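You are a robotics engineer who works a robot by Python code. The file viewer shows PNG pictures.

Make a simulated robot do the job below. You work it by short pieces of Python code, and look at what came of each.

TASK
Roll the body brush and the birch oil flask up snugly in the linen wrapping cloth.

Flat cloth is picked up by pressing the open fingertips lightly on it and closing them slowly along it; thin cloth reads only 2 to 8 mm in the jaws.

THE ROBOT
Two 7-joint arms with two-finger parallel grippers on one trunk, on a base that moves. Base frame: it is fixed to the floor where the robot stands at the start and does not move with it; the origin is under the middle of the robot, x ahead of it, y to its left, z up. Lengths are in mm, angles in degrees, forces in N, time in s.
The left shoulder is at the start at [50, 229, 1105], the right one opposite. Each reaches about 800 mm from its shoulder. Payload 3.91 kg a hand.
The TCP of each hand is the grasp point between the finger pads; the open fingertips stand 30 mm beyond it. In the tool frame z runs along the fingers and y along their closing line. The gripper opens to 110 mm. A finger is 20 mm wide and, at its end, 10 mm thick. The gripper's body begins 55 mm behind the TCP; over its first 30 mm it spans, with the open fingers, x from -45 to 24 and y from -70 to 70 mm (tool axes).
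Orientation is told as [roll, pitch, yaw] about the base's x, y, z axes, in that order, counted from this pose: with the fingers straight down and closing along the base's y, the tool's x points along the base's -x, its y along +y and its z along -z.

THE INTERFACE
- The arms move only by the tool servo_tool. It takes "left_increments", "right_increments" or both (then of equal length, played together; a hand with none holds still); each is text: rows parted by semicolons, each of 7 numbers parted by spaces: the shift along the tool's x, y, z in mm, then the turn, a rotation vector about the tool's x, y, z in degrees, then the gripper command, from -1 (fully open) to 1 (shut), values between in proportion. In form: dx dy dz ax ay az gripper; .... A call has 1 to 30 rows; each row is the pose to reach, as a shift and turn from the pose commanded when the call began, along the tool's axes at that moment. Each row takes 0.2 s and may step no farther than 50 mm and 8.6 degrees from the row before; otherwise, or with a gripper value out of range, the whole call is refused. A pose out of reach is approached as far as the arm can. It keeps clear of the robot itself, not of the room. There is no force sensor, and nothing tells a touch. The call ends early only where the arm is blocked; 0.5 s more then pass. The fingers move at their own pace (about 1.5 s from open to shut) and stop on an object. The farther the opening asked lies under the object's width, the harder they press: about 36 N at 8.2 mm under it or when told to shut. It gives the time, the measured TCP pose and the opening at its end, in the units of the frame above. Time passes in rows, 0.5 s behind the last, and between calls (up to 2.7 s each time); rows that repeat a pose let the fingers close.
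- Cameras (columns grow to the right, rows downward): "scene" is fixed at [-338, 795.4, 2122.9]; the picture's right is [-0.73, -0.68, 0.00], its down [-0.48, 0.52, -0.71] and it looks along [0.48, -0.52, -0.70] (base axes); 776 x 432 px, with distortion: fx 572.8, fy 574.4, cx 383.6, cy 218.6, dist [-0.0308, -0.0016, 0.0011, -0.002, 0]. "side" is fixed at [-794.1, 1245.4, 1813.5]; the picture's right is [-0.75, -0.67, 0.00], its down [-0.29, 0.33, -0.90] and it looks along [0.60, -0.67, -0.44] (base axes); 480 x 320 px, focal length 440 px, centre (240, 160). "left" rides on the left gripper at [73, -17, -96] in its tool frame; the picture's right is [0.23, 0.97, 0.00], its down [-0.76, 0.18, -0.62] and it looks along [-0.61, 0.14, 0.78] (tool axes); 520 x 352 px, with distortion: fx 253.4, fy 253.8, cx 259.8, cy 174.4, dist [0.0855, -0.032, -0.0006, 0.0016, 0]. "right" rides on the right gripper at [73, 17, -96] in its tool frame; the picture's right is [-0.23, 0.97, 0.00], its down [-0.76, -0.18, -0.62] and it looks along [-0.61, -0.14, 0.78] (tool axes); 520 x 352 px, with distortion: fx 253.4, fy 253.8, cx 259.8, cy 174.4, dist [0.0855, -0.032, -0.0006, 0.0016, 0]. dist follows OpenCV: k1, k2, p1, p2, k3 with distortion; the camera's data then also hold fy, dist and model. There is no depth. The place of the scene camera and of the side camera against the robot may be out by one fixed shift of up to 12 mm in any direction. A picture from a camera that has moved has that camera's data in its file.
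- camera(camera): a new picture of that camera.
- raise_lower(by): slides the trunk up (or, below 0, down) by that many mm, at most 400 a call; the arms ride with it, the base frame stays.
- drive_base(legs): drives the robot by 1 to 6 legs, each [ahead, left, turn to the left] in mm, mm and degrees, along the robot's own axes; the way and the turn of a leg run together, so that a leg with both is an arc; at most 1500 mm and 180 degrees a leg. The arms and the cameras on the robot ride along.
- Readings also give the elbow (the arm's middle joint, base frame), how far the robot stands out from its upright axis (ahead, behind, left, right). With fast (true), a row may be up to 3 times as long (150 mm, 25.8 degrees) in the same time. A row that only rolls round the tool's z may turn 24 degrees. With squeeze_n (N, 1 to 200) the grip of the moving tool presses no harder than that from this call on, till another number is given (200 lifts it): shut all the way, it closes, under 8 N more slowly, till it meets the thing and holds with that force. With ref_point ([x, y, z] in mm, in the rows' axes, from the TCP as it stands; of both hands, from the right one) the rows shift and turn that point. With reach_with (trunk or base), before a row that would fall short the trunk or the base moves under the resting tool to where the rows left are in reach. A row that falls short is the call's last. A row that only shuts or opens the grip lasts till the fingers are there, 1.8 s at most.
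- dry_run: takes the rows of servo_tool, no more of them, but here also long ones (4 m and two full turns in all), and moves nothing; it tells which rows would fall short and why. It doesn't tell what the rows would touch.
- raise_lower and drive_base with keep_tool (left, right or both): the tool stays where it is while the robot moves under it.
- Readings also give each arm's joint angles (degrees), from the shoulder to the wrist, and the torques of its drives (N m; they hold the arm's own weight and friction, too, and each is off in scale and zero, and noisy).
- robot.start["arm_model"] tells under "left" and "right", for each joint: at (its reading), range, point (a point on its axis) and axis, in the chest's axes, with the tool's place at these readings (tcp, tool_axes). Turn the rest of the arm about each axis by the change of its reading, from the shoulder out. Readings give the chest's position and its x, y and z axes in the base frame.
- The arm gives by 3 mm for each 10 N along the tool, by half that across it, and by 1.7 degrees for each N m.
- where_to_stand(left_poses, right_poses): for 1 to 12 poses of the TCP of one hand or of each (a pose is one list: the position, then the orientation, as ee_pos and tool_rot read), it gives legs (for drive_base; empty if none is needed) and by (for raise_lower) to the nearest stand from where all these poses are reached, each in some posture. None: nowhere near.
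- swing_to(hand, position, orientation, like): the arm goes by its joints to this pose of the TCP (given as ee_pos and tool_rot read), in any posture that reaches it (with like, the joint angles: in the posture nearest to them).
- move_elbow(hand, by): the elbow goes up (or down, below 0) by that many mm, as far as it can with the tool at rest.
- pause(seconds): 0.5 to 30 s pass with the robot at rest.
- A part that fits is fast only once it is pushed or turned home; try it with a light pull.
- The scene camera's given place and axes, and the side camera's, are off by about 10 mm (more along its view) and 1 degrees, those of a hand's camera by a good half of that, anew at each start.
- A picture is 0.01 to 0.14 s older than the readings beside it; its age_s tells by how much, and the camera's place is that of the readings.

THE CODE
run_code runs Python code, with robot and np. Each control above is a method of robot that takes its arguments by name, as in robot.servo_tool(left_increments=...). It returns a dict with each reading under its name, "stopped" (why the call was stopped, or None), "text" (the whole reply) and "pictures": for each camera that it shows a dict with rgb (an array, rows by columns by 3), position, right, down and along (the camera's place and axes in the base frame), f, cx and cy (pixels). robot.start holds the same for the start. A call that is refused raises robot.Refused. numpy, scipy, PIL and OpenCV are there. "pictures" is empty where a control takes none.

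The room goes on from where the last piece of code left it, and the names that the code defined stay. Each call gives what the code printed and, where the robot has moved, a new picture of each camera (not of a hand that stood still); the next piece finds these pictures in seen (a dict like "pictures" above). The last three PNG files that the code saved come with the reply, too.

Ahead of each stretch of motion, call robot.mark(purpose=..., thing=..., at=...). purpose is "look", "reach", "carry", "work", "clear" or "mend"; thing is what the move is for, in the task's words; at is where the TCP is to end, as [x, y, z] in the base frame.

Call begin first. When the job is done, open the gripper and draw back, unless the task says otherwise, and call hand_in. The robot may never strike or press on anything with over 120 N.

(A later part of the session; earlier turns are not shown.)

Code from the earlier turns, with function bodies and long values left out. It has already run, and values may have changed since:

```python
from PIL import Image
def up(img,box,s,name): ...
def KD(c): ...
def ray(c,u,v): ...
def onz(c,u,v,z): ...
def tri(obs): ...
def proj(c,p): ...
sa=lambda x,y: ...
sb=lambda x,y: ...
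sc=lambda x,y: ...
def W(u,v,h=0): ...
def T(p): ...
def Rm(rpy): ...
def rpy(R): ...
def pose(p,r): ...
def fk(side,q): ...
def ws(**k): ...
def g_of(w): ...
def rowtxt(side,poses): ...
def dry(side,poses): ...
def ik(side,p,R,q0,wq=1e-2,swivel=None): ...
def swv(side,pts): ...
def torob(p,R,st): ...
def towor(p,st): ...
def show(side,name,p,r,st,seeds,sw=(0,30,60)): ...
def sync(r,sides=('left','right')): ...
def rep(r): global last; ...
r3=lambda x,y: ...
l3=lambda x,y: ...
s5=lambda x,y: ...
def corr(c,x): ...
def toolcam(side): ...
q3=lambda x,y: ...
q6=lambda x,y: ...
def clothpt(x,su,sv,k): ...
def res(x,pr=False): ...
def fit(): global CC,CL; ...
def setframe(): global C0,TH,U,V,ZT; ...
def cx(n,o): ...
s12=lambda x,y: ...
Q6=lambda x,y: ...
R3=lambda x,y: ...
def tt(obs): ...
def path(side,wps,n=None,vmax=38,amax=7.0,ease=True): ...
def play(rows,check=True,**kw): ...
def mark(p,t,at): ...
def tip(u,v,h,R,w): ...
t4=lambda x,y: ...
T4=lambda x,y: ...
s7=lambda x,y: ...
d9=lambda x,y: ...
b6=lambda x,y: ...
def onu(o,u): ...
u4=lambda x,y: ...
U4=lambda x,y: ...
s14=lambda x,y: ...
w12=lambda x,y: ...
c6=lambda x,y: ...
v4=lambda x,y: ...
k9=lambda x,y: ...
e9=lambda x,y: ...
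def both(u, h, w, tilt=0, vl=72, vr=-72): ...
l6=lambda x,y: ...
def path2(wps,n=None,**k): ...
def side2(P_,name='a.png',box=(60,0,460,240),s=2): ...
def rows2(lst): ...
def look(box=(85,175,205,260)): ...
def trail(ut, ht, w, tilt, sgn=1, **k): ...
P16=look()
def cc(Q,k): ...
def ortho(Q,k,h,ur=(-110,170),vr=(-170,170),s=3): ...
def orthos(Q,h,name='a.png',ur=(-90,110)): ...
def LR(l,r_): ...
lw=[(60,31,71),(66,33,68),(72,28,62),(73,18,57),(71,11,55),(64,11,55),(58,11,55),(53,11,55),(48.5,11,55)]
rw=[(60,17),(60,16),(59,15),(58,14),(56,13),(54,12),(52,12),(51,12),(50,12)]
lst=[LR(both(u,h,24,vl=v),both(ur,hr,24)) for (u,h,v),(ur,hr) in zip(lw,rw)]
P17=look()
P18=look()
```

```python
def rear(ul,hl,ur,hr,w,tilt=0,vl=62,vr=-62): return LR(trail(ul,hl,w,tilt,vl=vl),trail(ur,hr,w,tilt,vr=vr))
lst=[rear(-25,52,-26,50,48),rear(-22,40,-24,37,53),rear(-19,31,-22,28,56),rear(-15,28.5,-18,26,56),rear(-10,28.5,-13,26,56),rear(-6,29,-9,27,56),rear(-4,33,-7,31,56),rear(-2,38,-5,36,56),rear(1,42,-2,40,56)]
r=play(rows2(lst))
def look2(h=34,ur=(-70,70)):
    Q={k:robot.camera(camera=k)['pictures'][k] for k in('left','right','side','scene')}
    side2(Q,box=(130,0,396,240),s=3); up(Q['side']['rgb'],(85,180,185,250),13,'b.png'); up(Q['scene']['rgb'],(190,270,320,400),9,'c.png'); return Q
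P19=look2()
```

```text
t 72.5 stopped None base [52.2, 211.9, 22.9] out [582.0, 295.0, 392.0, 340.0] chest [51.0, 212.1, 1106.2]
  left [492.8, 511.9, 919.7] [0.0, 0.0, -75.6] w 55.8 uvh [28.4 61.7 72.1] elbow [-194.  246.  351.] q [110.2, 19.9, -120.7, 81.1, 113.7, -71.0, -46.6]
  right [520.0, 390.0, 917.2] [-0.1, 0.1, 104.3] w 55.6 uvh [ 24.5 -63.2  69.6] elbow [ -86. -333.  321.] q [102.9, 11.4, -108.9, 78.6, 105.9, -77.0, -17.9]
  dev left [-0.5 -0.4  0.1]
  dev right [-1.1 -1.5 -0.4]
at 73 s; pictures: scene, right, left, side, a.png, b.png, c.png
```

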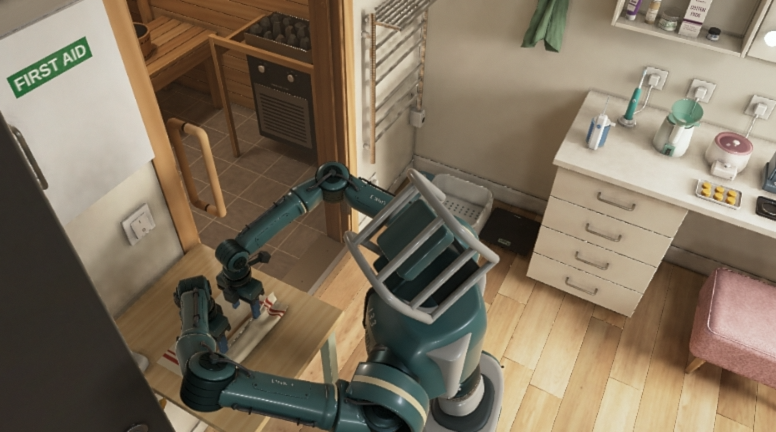

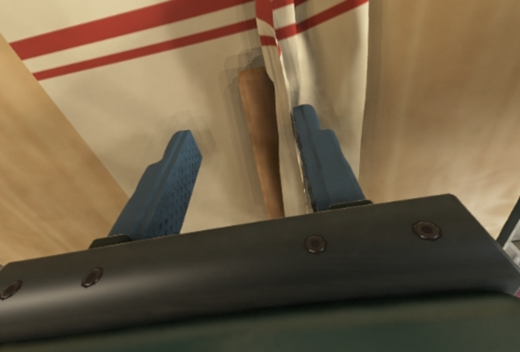

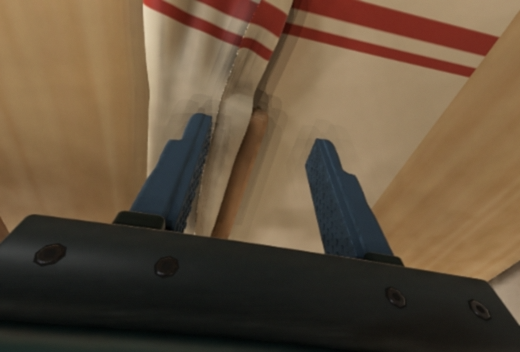

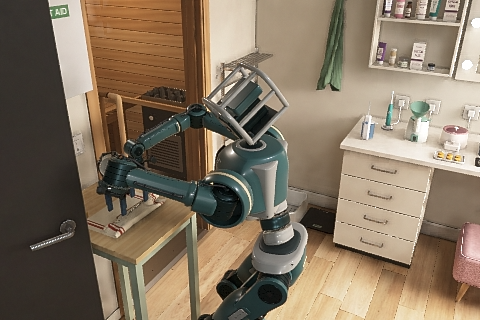

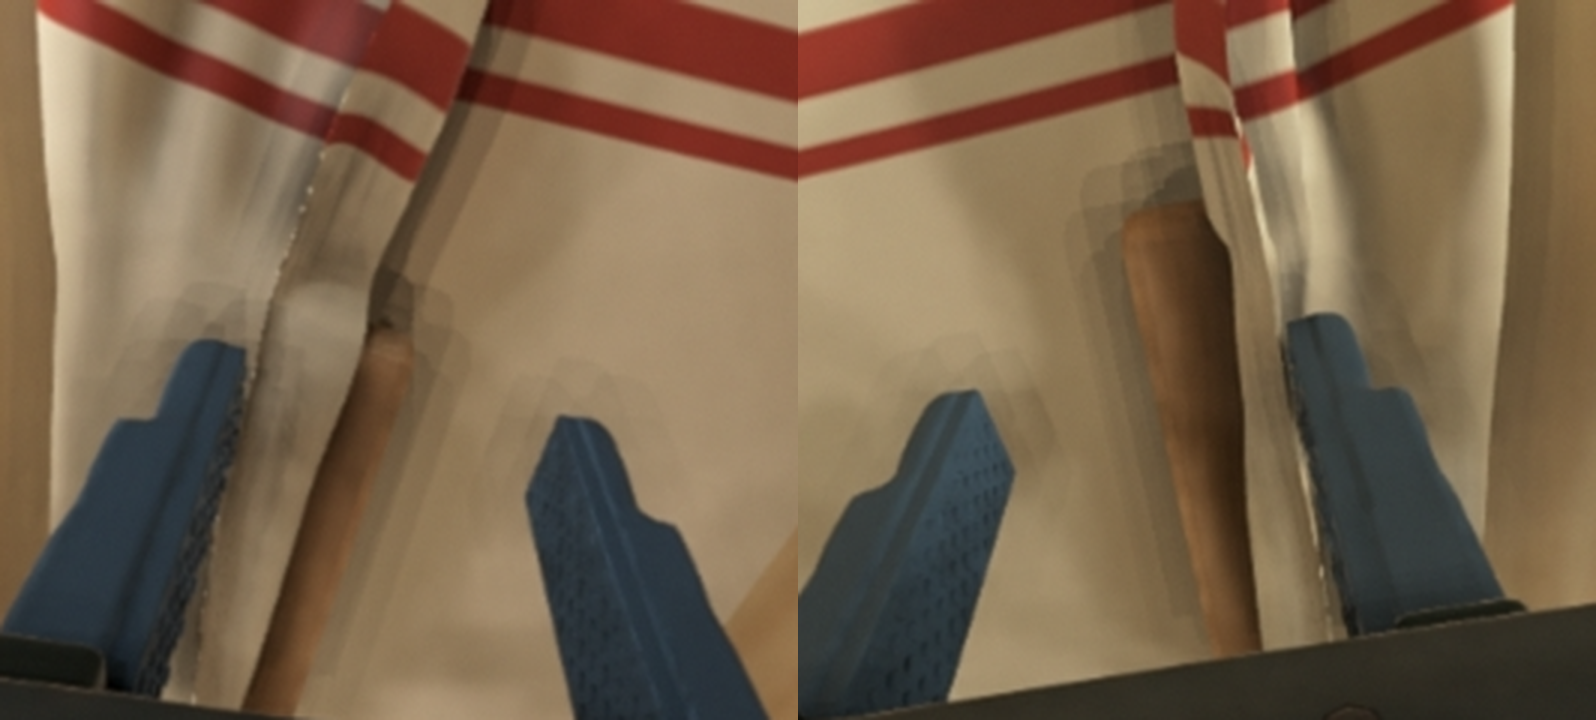

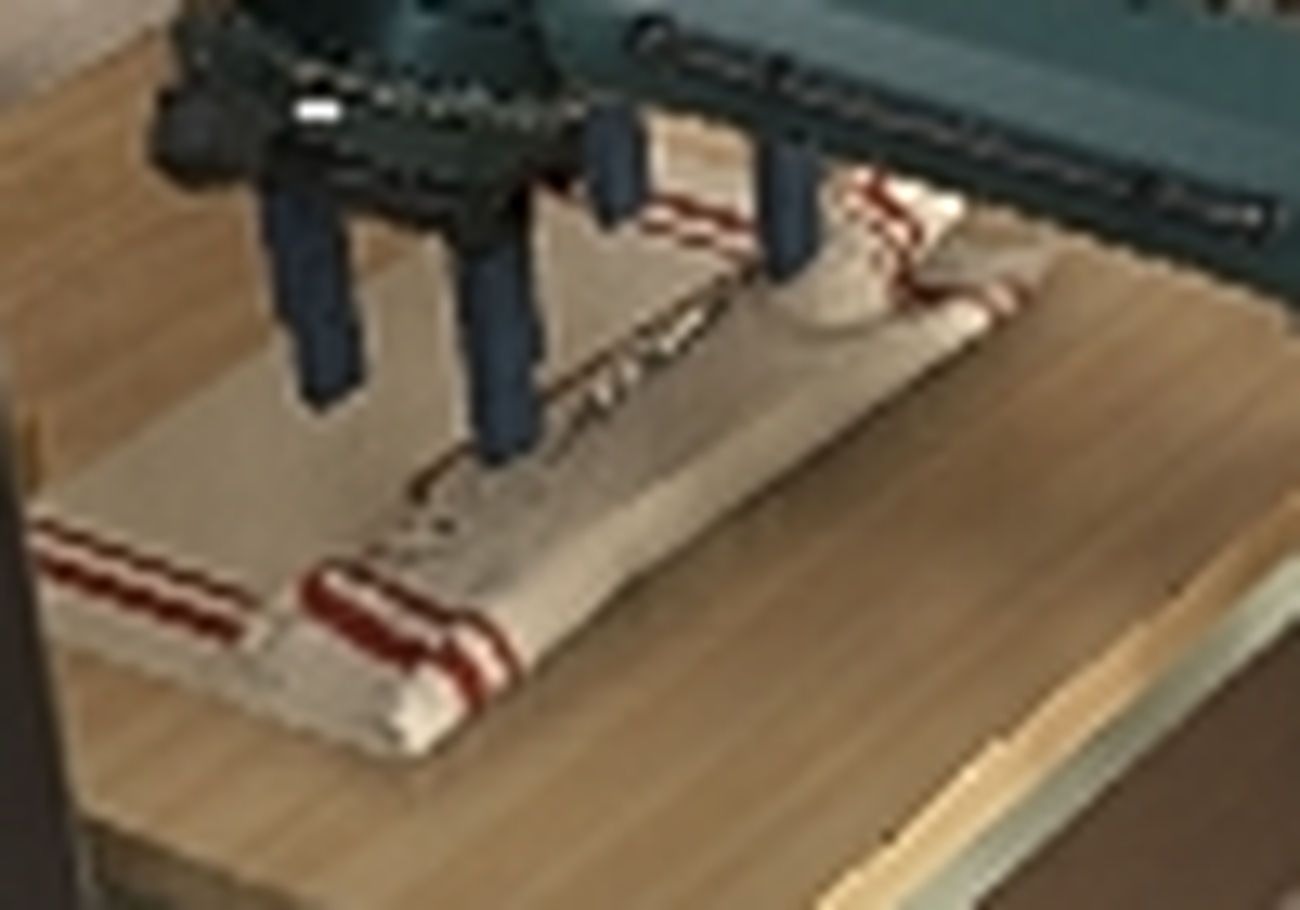

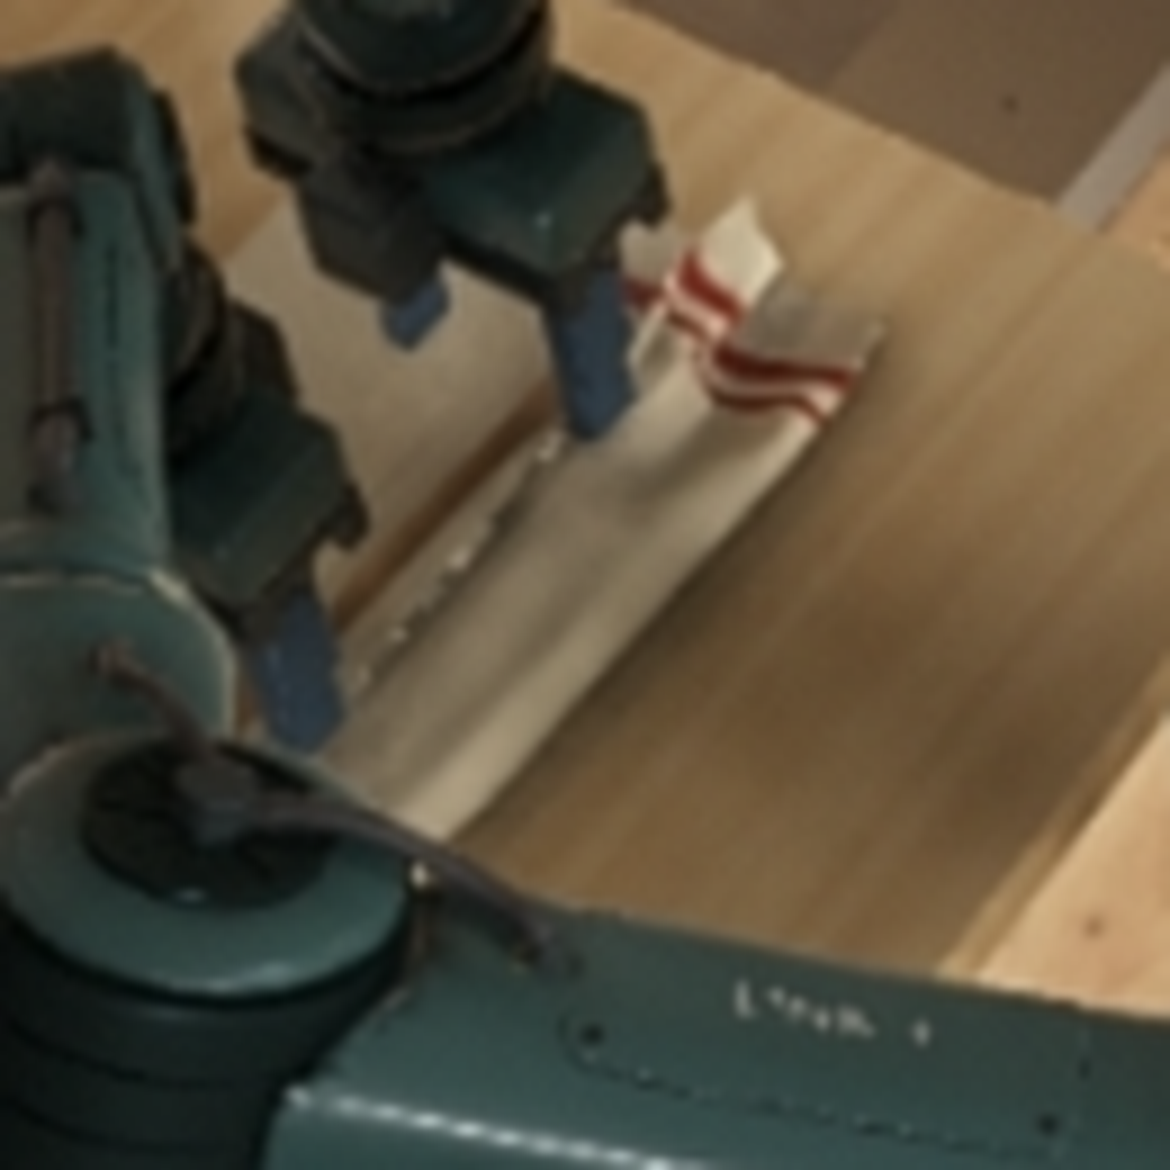

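```python
orthos(P19,36,'a.png',(-70,70))
up(P19['left']['rgb'],(150,0,320,230),6,'b.png'); up(P19['right']['rgb'],(210,0,380,230),6,'c.png')
for k in('left','right'): print(T(cc(P19,k)['position']))
```

```text
[ 11.6 134.5 164. ]
[   0.5 -128.6  163.8]
at 73 s; pictures: a.png, b.png, c.png
```

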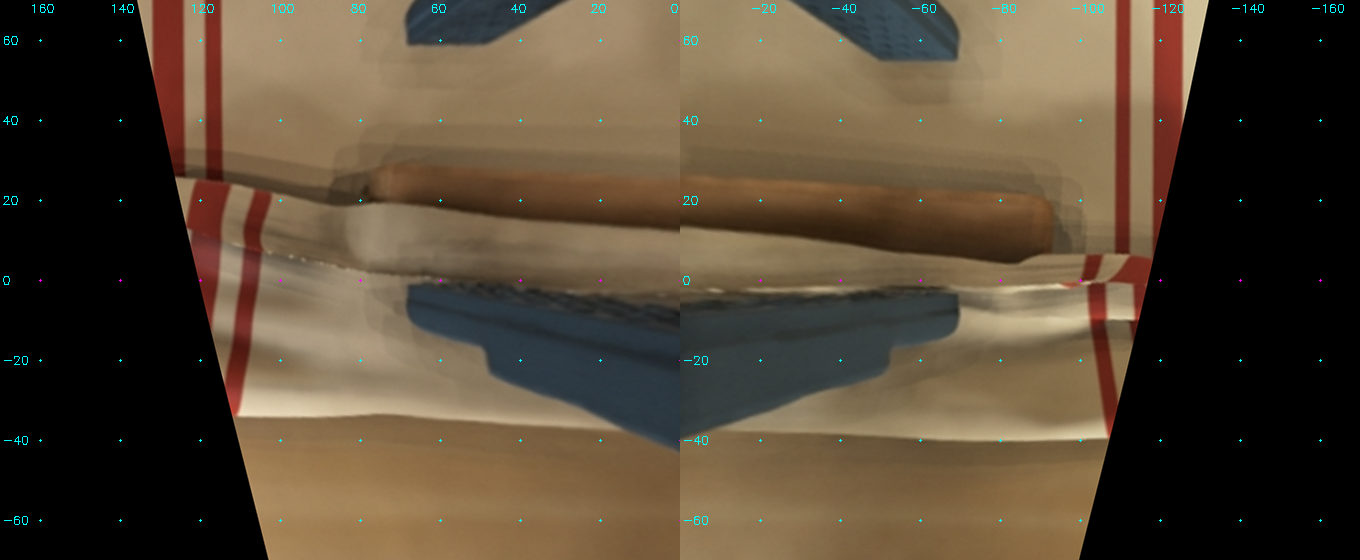

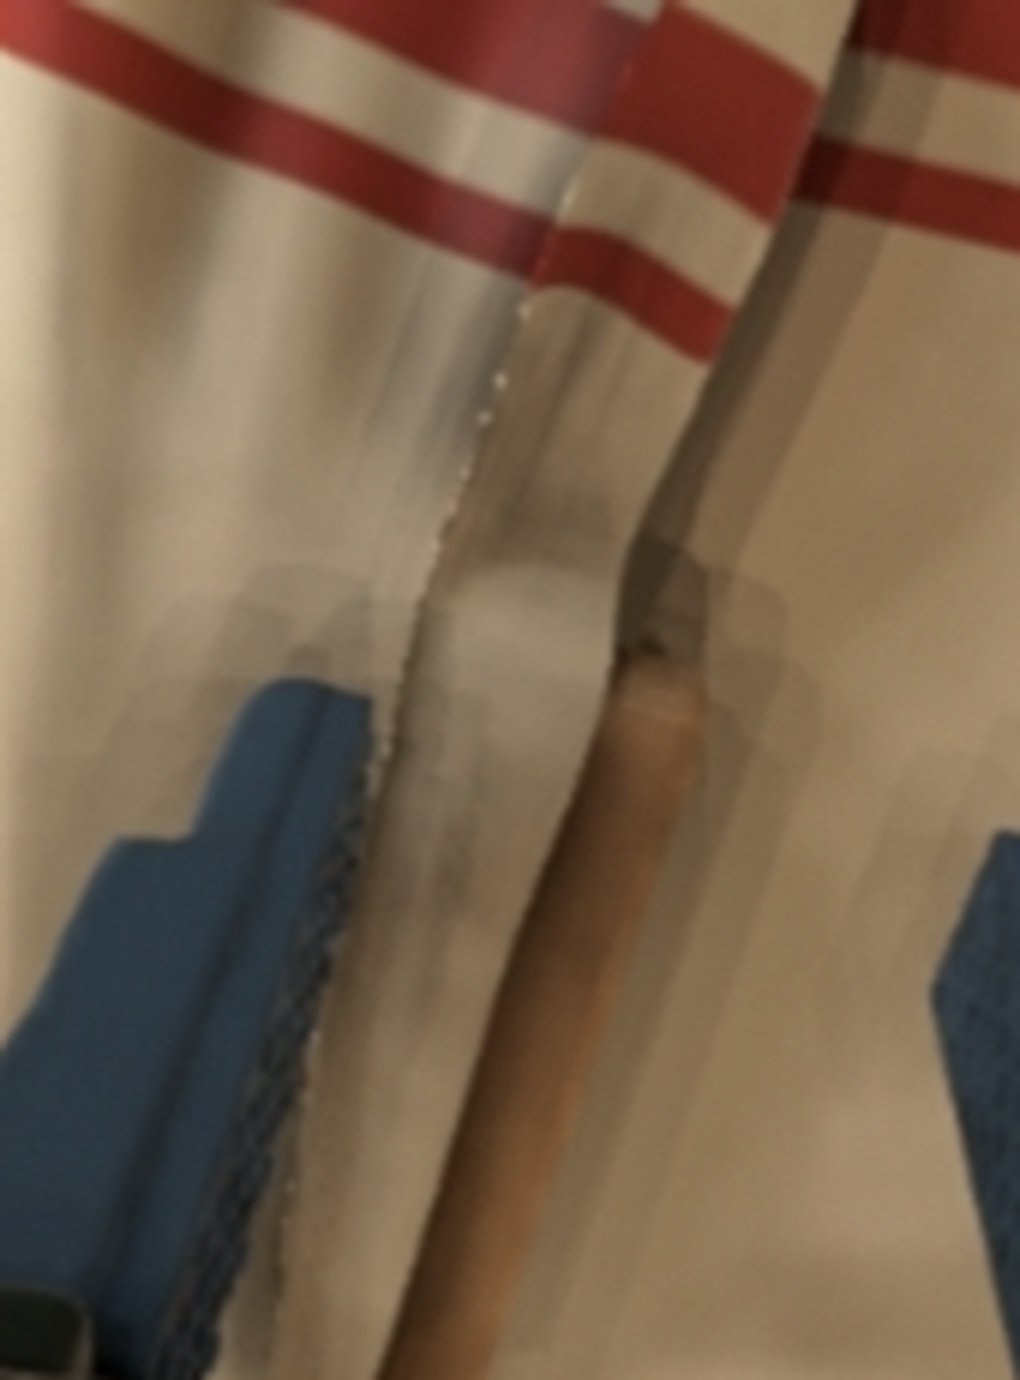

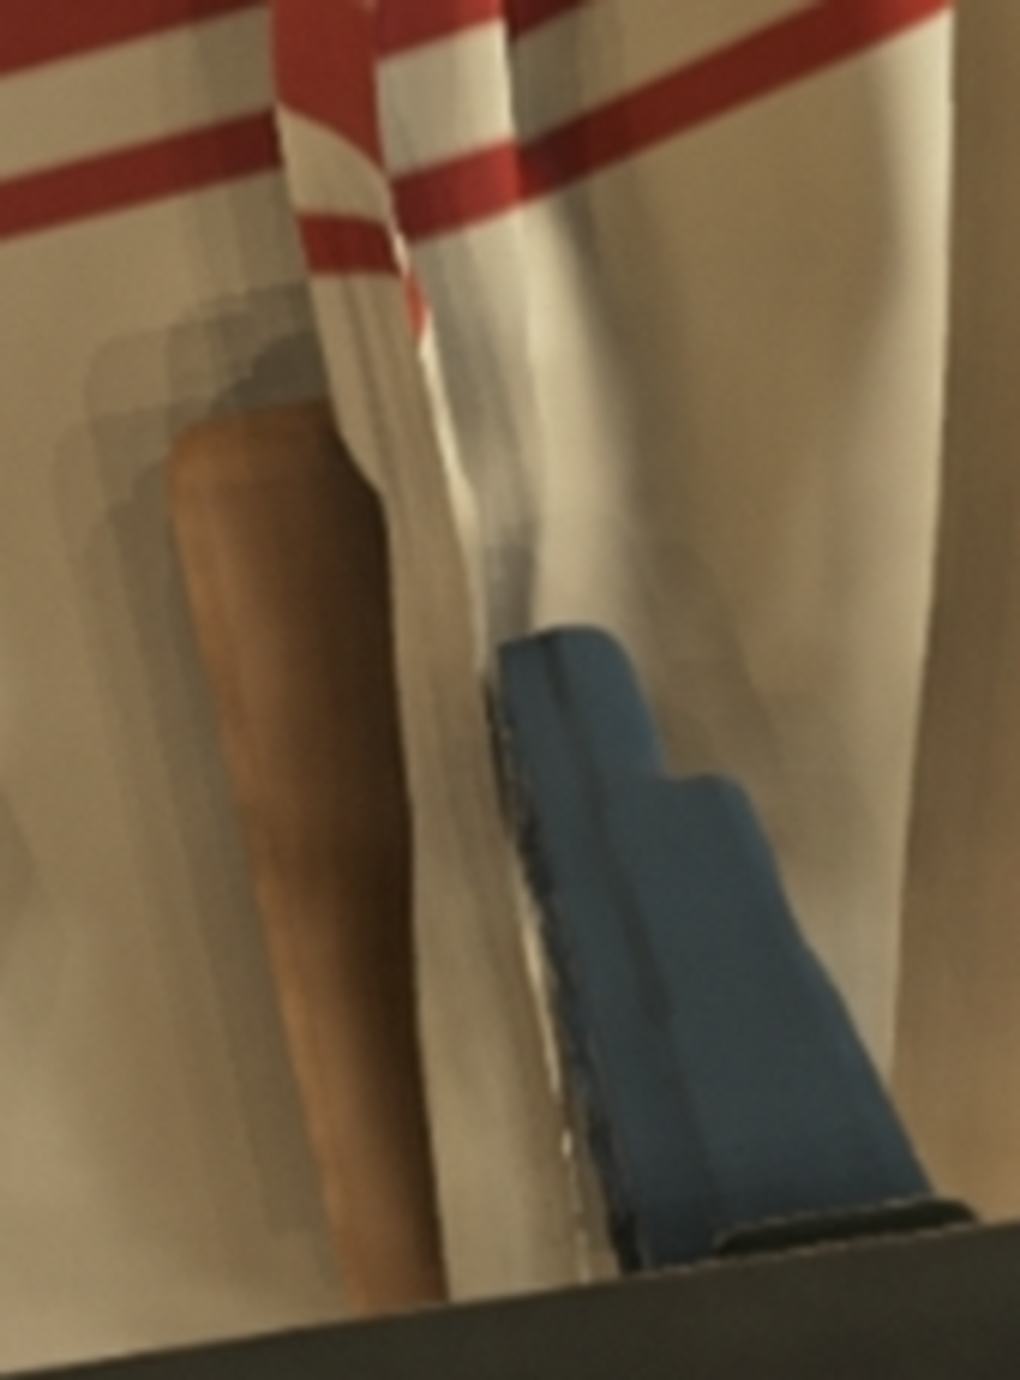

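```python
g9=lambda Q,x,y:(cc(Q,'scene'),190+x/9-.5,270+y/9-.5)
for p in [(750,200),(692,250),(668,295),(640,350),(552,448),(460,560),(400,633),(365,675)]:
    print(p,onu(g9(P19,*p),-1),onu(g9(P19,*p),-4))
print('finger check',(proj(cc(P19,'scene'),W(-13,-53,39.6))[0]+.5-[190,270])*9,(proj(cc(P19,'scene'),W(-9.5,71.7,42))[0]+.5-[190,270])*9)
```

```text
(750, 200) [  -1.  -142.9   42.1] [  -4.  -140.    47.4]
(692, 250) [  -1.  -116.2   48.8] [  -4.  -113.4   54.1]
(668, 295) [  -1.  -103.1   42.3] [  -4.  -100.4   47.6]
(640, 350) [ -1.  -87.8  33.8] [ -4.  -85.1  39.1]
(552, 448) [ -1.  -47.2  35.7] [ -4.  -44.7  41. ]
(460, 560) [-1.  -5.3 34.1] [-4.  -2.9 39.4]
(400, 633) [-1.  21.4 33.1] [-4.  23.6 38.4]
(365, 675) [-1.  36.6 32.7] [-4.  38.7 38. ]
finger check [596.  442.5] [299.7 767.5]
at 73 s; pictures: none, as the robot has not moved
```

```python
mark('mend','linen wrapping cloth',trail(-3,35,0,0,vr=-108)['right'][0])
wp=[trail(-9,42,44,0,vr=-80)['right'],trail(-9,40,34,0,vr=-106)['right'],trail(-6,34.5,26,0,vr=-108)['right']]
rows=path('right',wp,n=7)
rows+=[trail(-5+i*.7,34.5,w,0,vr=-108)['right'] for i,w in enumerate((21,16,11,6))]
rows+=[trail(-1,34.5,0,0,vr=-108)['right']]
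r=play({'right':rows})
P20=look2()
```

```text
t 75.3 stopped None base [52.2, 211.9, 22.9] out [582.0, 295.0, 392.0, 389.0] chest [51.0, 212.2, 1106.0]
  left [492.7, 511.8, 919.6] [0.0, 0.0, -75.6] w 55.8 uvh [28.3 61.6 72. ] elbow [-191.  246.  353.] q [110.2, 19.9, -120.7, 81.1, 113.7, -71.1, -46.6]
  right [505.8, 338.8, 910.3] [-0.1, 0.1, 104.3] w 1.8 uvh [  -1.9 -109.2   62.7] elbow [ -86. -388.  324.] q [104.2, 21.0, -109.6, 92.6, 102.9, -75.4, -13.6]
  dev right [-0.6 -1.4 -1.8]
at 75 s; pictures: scene, right, side, a.png, b.png, c.png
```

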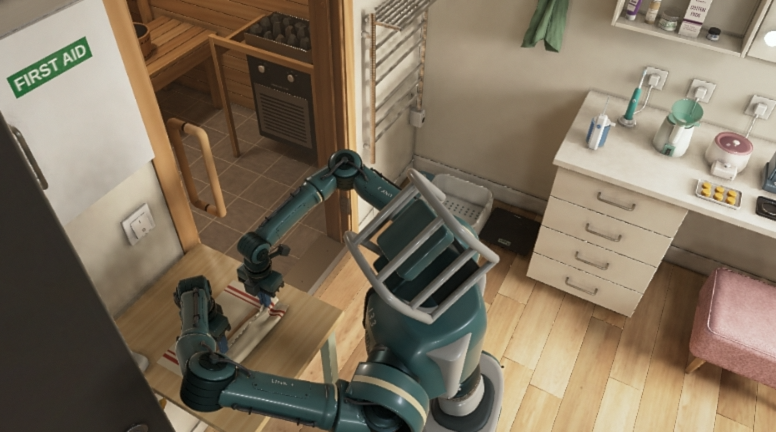

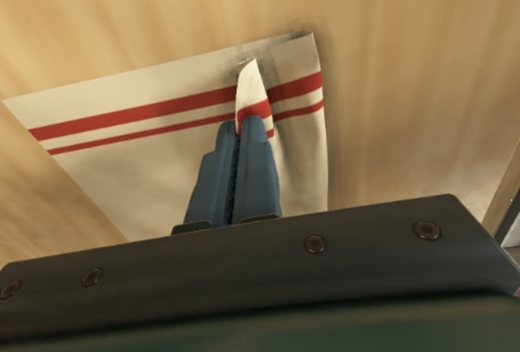

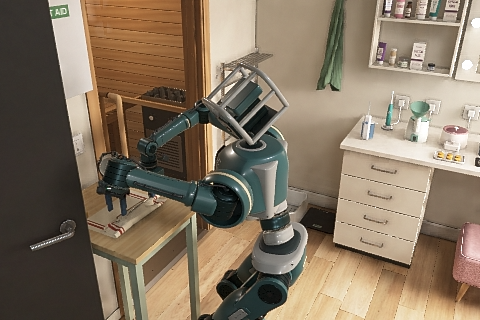

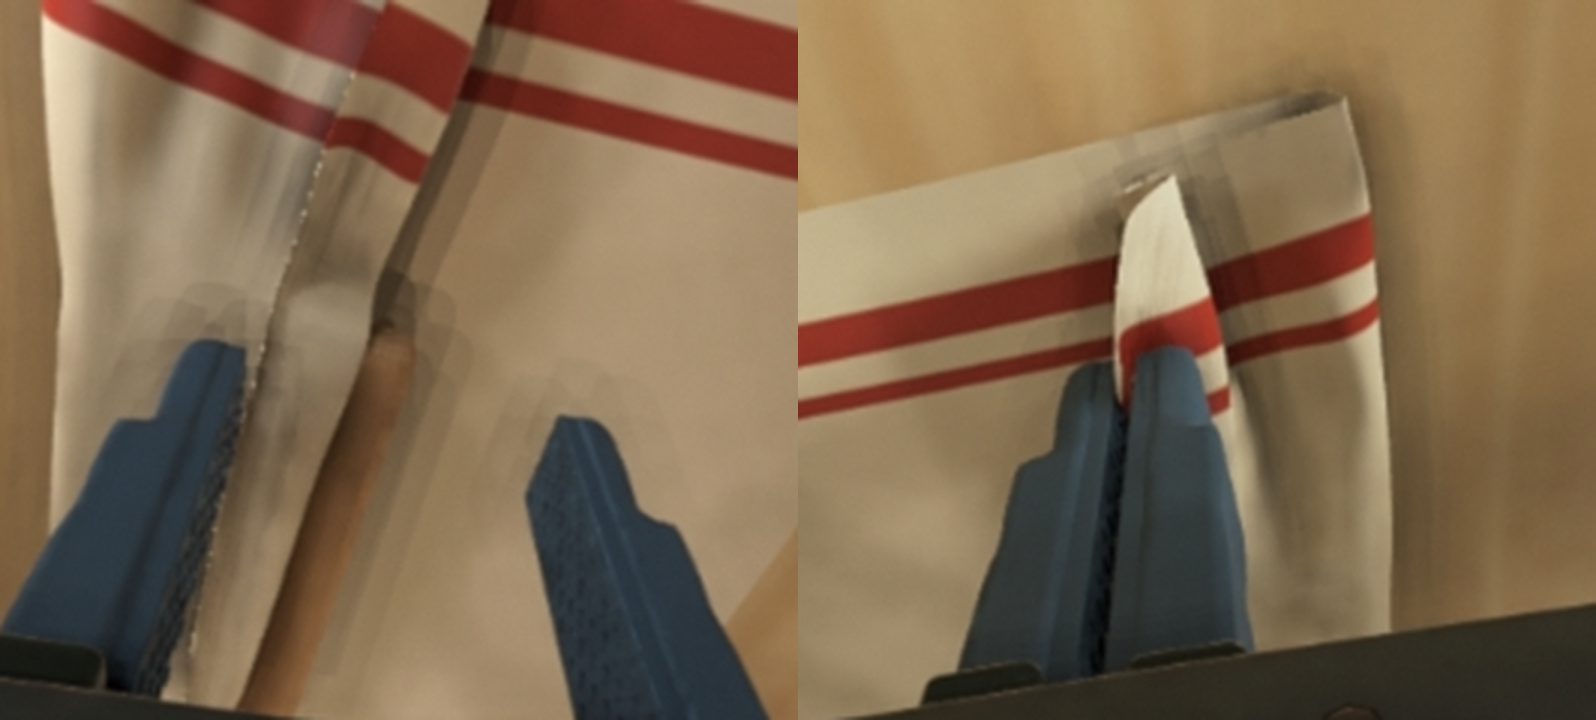

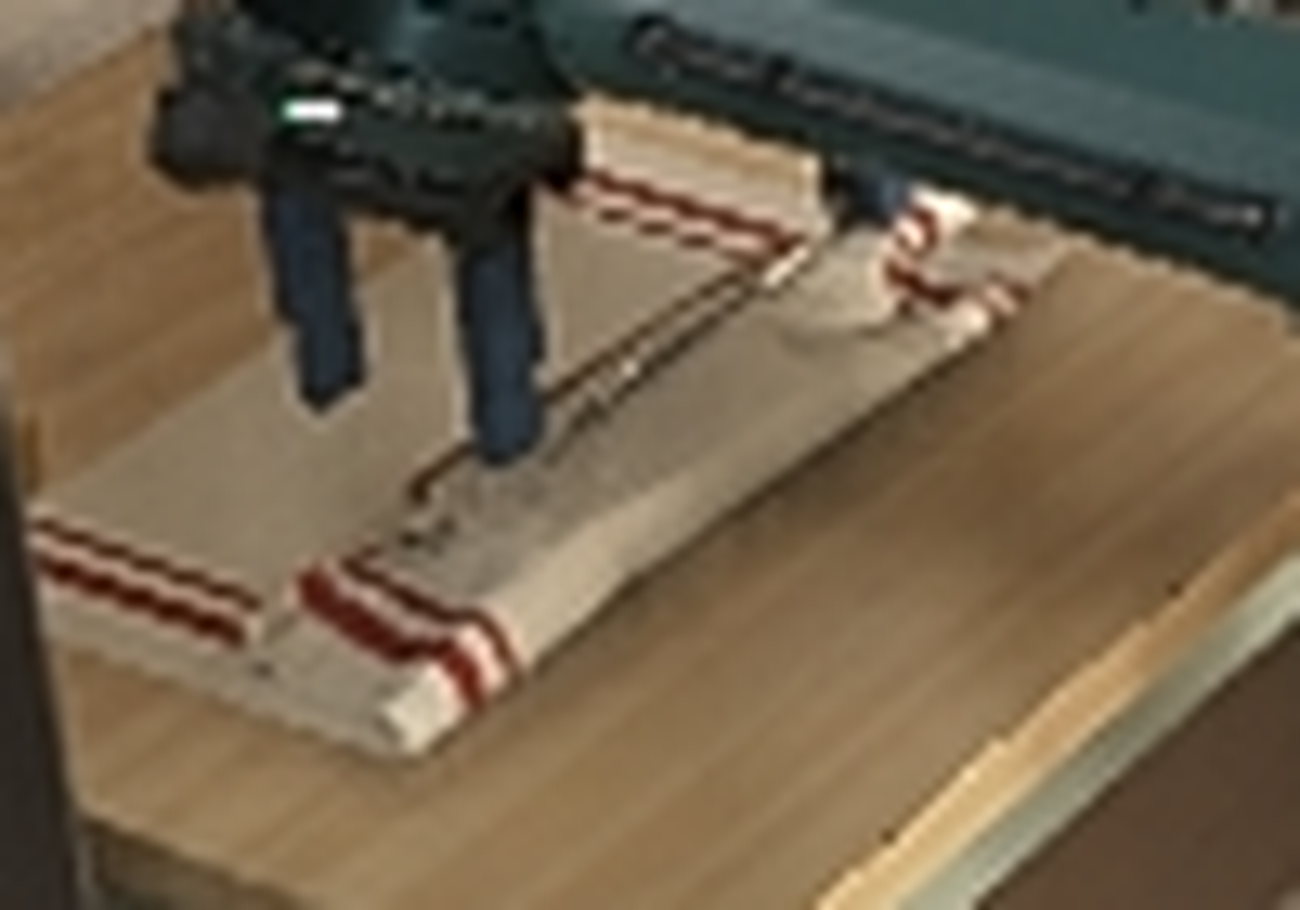

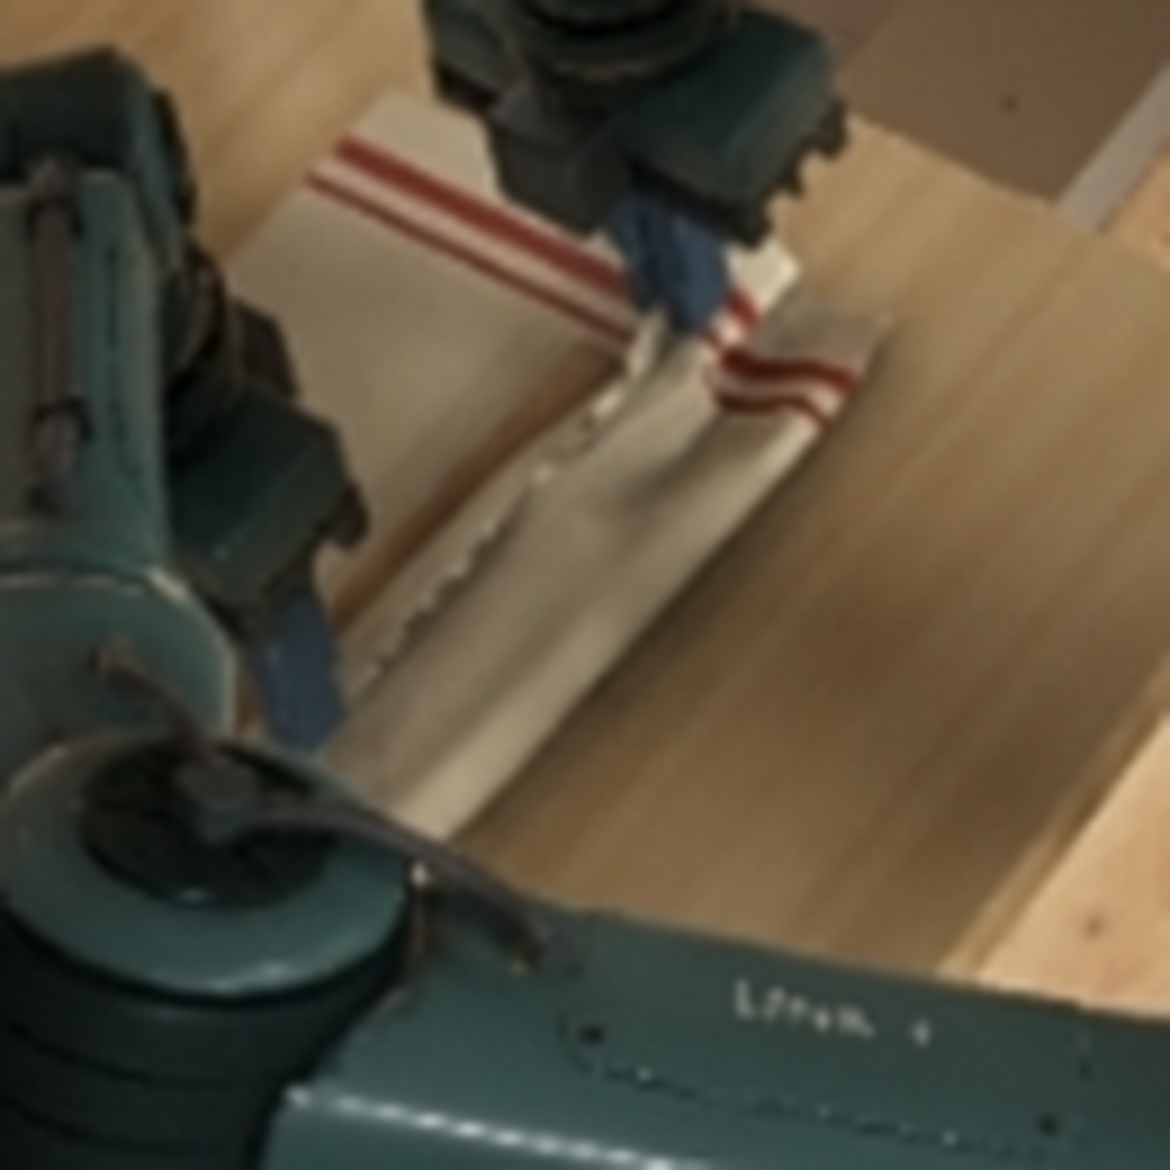

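```python
mark('mend','linen wrapping cloth',both(28,58,0,15,vr=-106)['right'][0])
rr=path('right',[both(8,50,0,6,vr=-108)['right'],both(28,58,0,15,vr=-106)['right']],n=7)
ll=path('left',[trail(-10,48,40,0,vl=50)['left']],n=7)
r=play({'left':ll,'right':rr})
P21=look2()
```

```text
t 77.3 stopped None base [52.2, 211.9, 22.9] out [607.0, 295.0, 394.0, 360.0] chest [51.0, 212.2, 1106.2]
  left [478.2, 495.0, 926.1] [0.1, 0.1, -75.6] w 40.4 uvh [10.1 48.9 78.5] elbow [-197.  247.  361.] q [111.8, 20.6, -120.2, 86.3, 113.0, -70.6, -42.3]
  right [539.7, 352.1, 932.8] [14.7, 0.0, 104.4] w 1.8 uvh [  34.2 -104.8   85.2] elbow [ -83. -354.  308.] q [100.1, 14.8, -105.6, 68.5, 116.7, -89.2, -30.9]
  dev left [ 0.4 -1.   0.5]
  dev right [-1.8  0.8 -1.8]
at 77 s; pictures: scene, right, left, side, a.png, b.png, c.png
```

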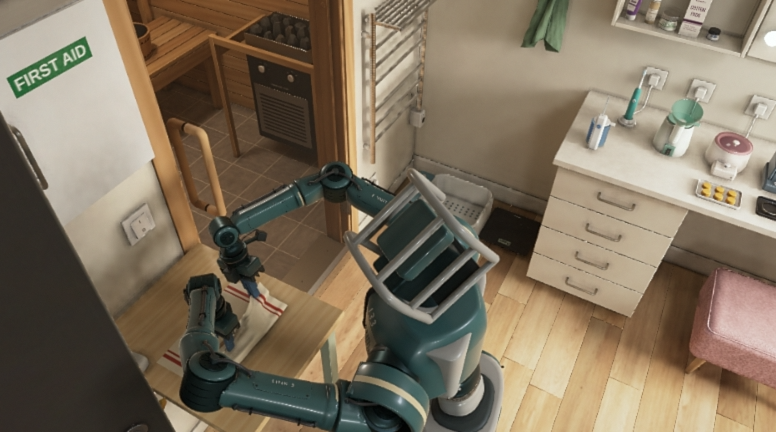

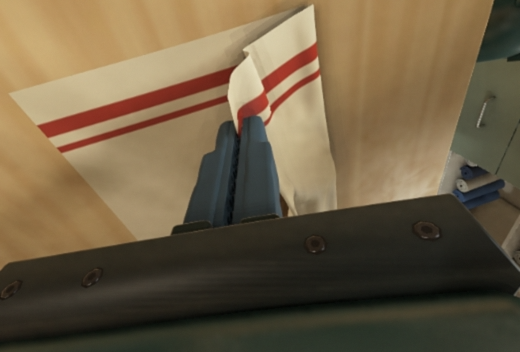

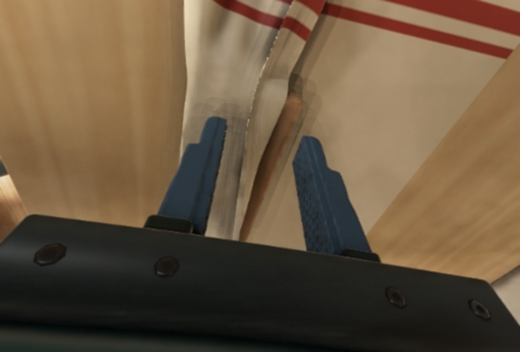

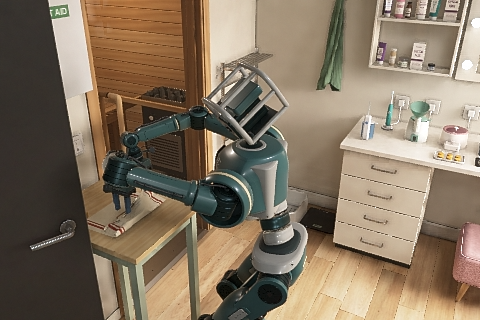

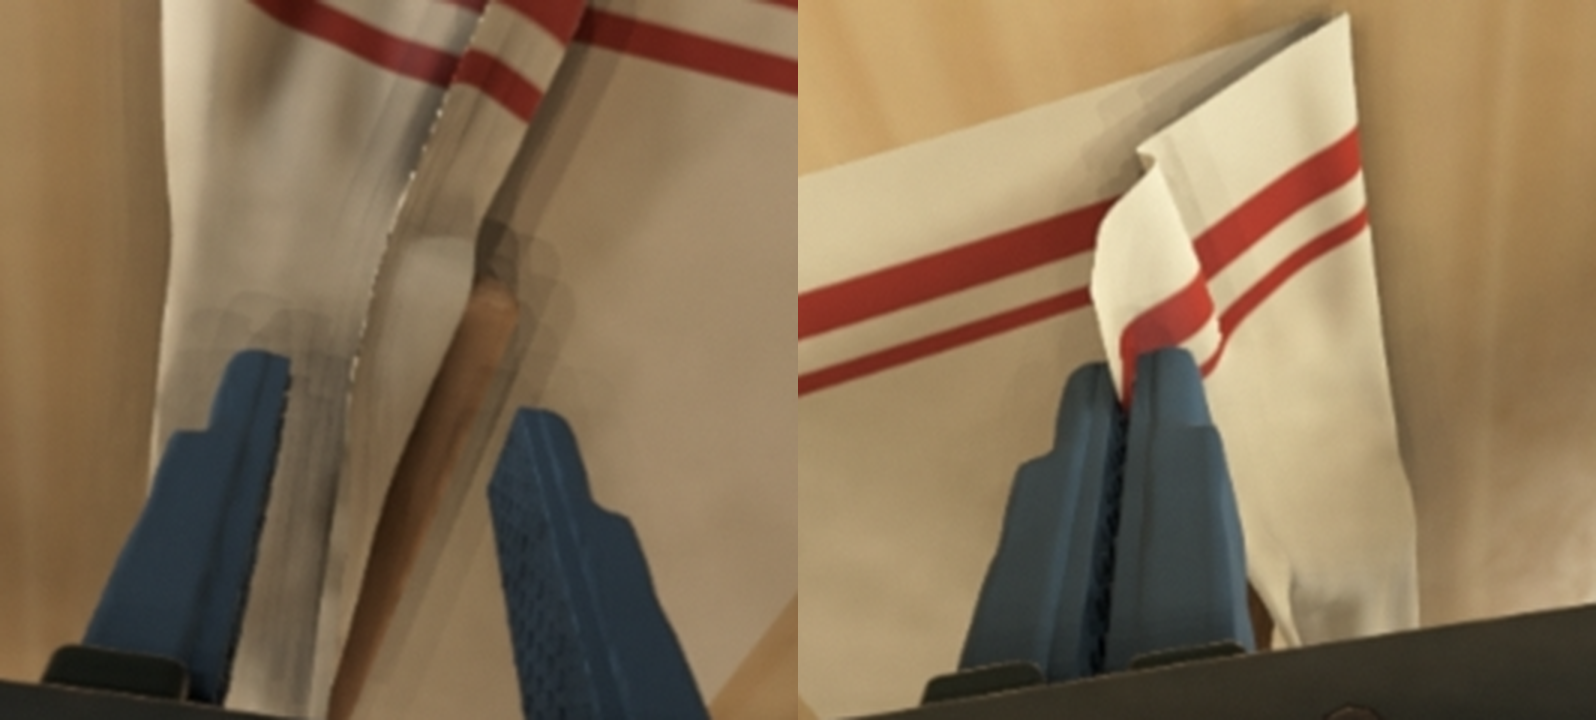

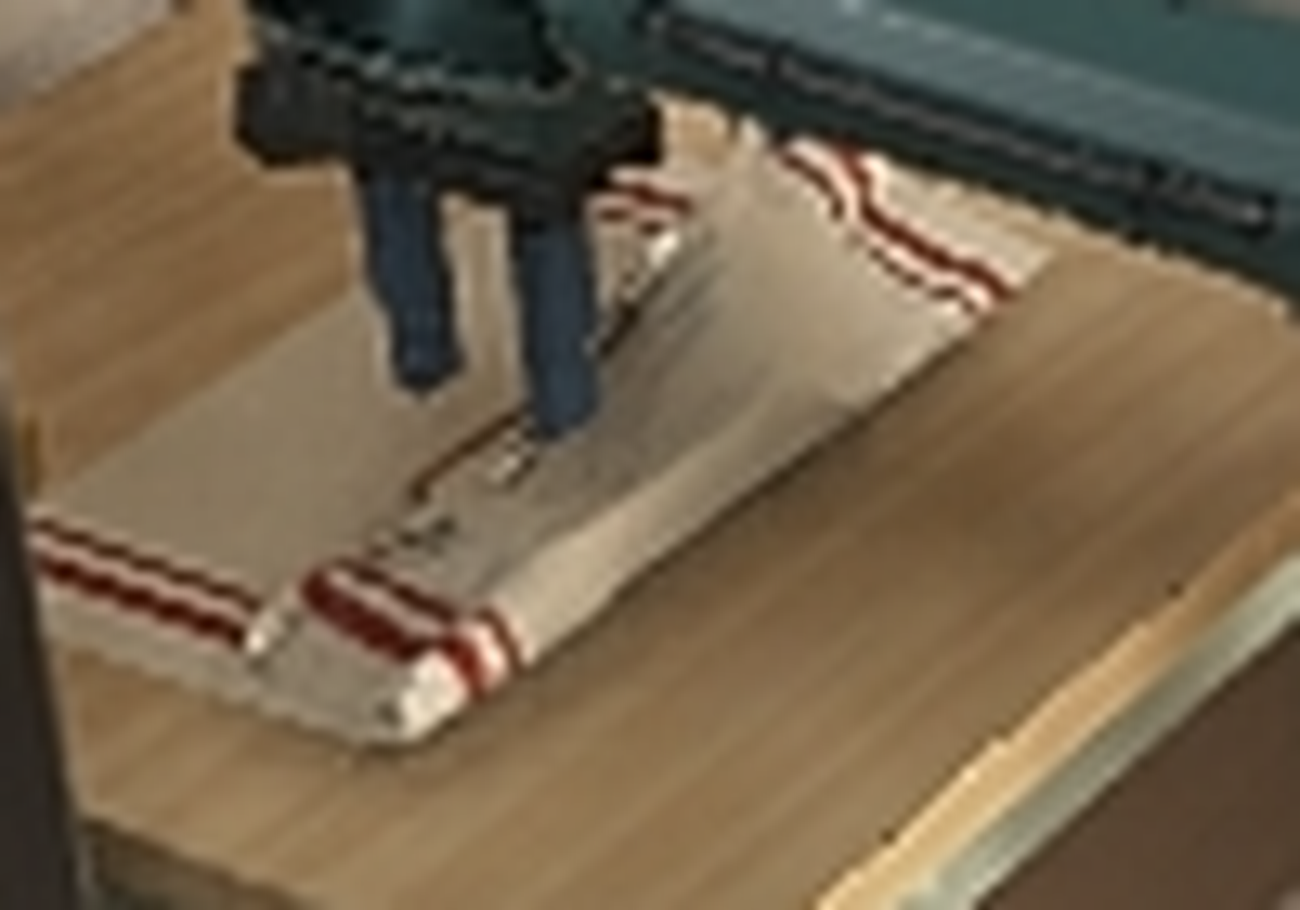

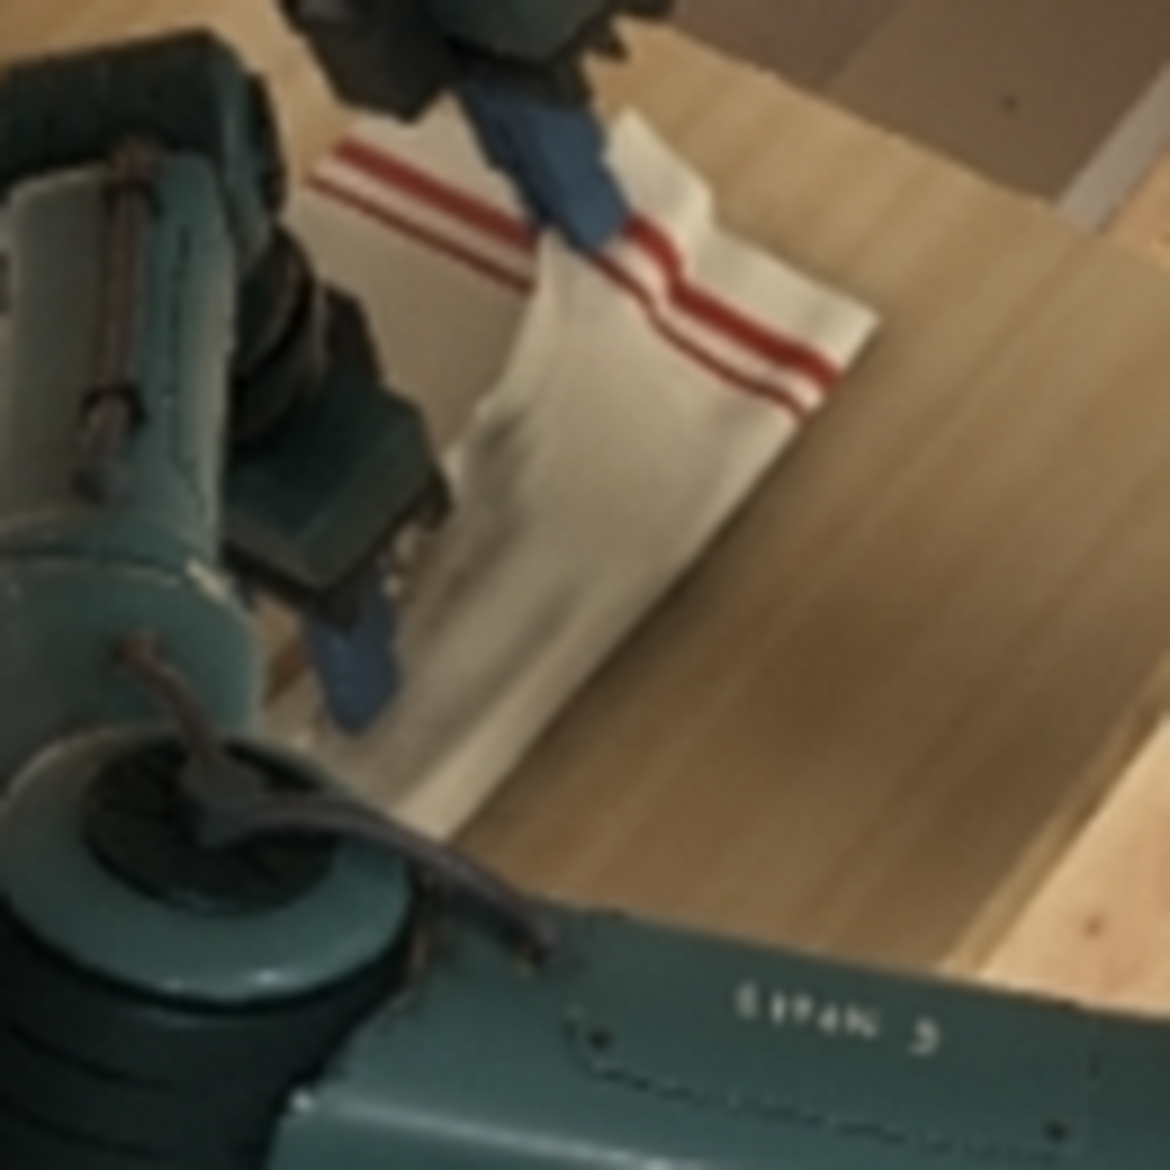

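```python
a=ortho(P21,'left',34,(-70,70),(-130,150),5); b=ortho(P21,'scene',38,(-70,70),(-130,150),5)
Image.fromarray(np.vstack([a,b])).save('a.png')
up(P21['right']['rgb'],(230,120,360,225),10,'b.png')
Image.fromarray(ortho(P21,'side',38,(-70,70),(-130,150),5)).save('c.png')
```

```text
at 77 s; pictures: a.png, b.png, c.png
```

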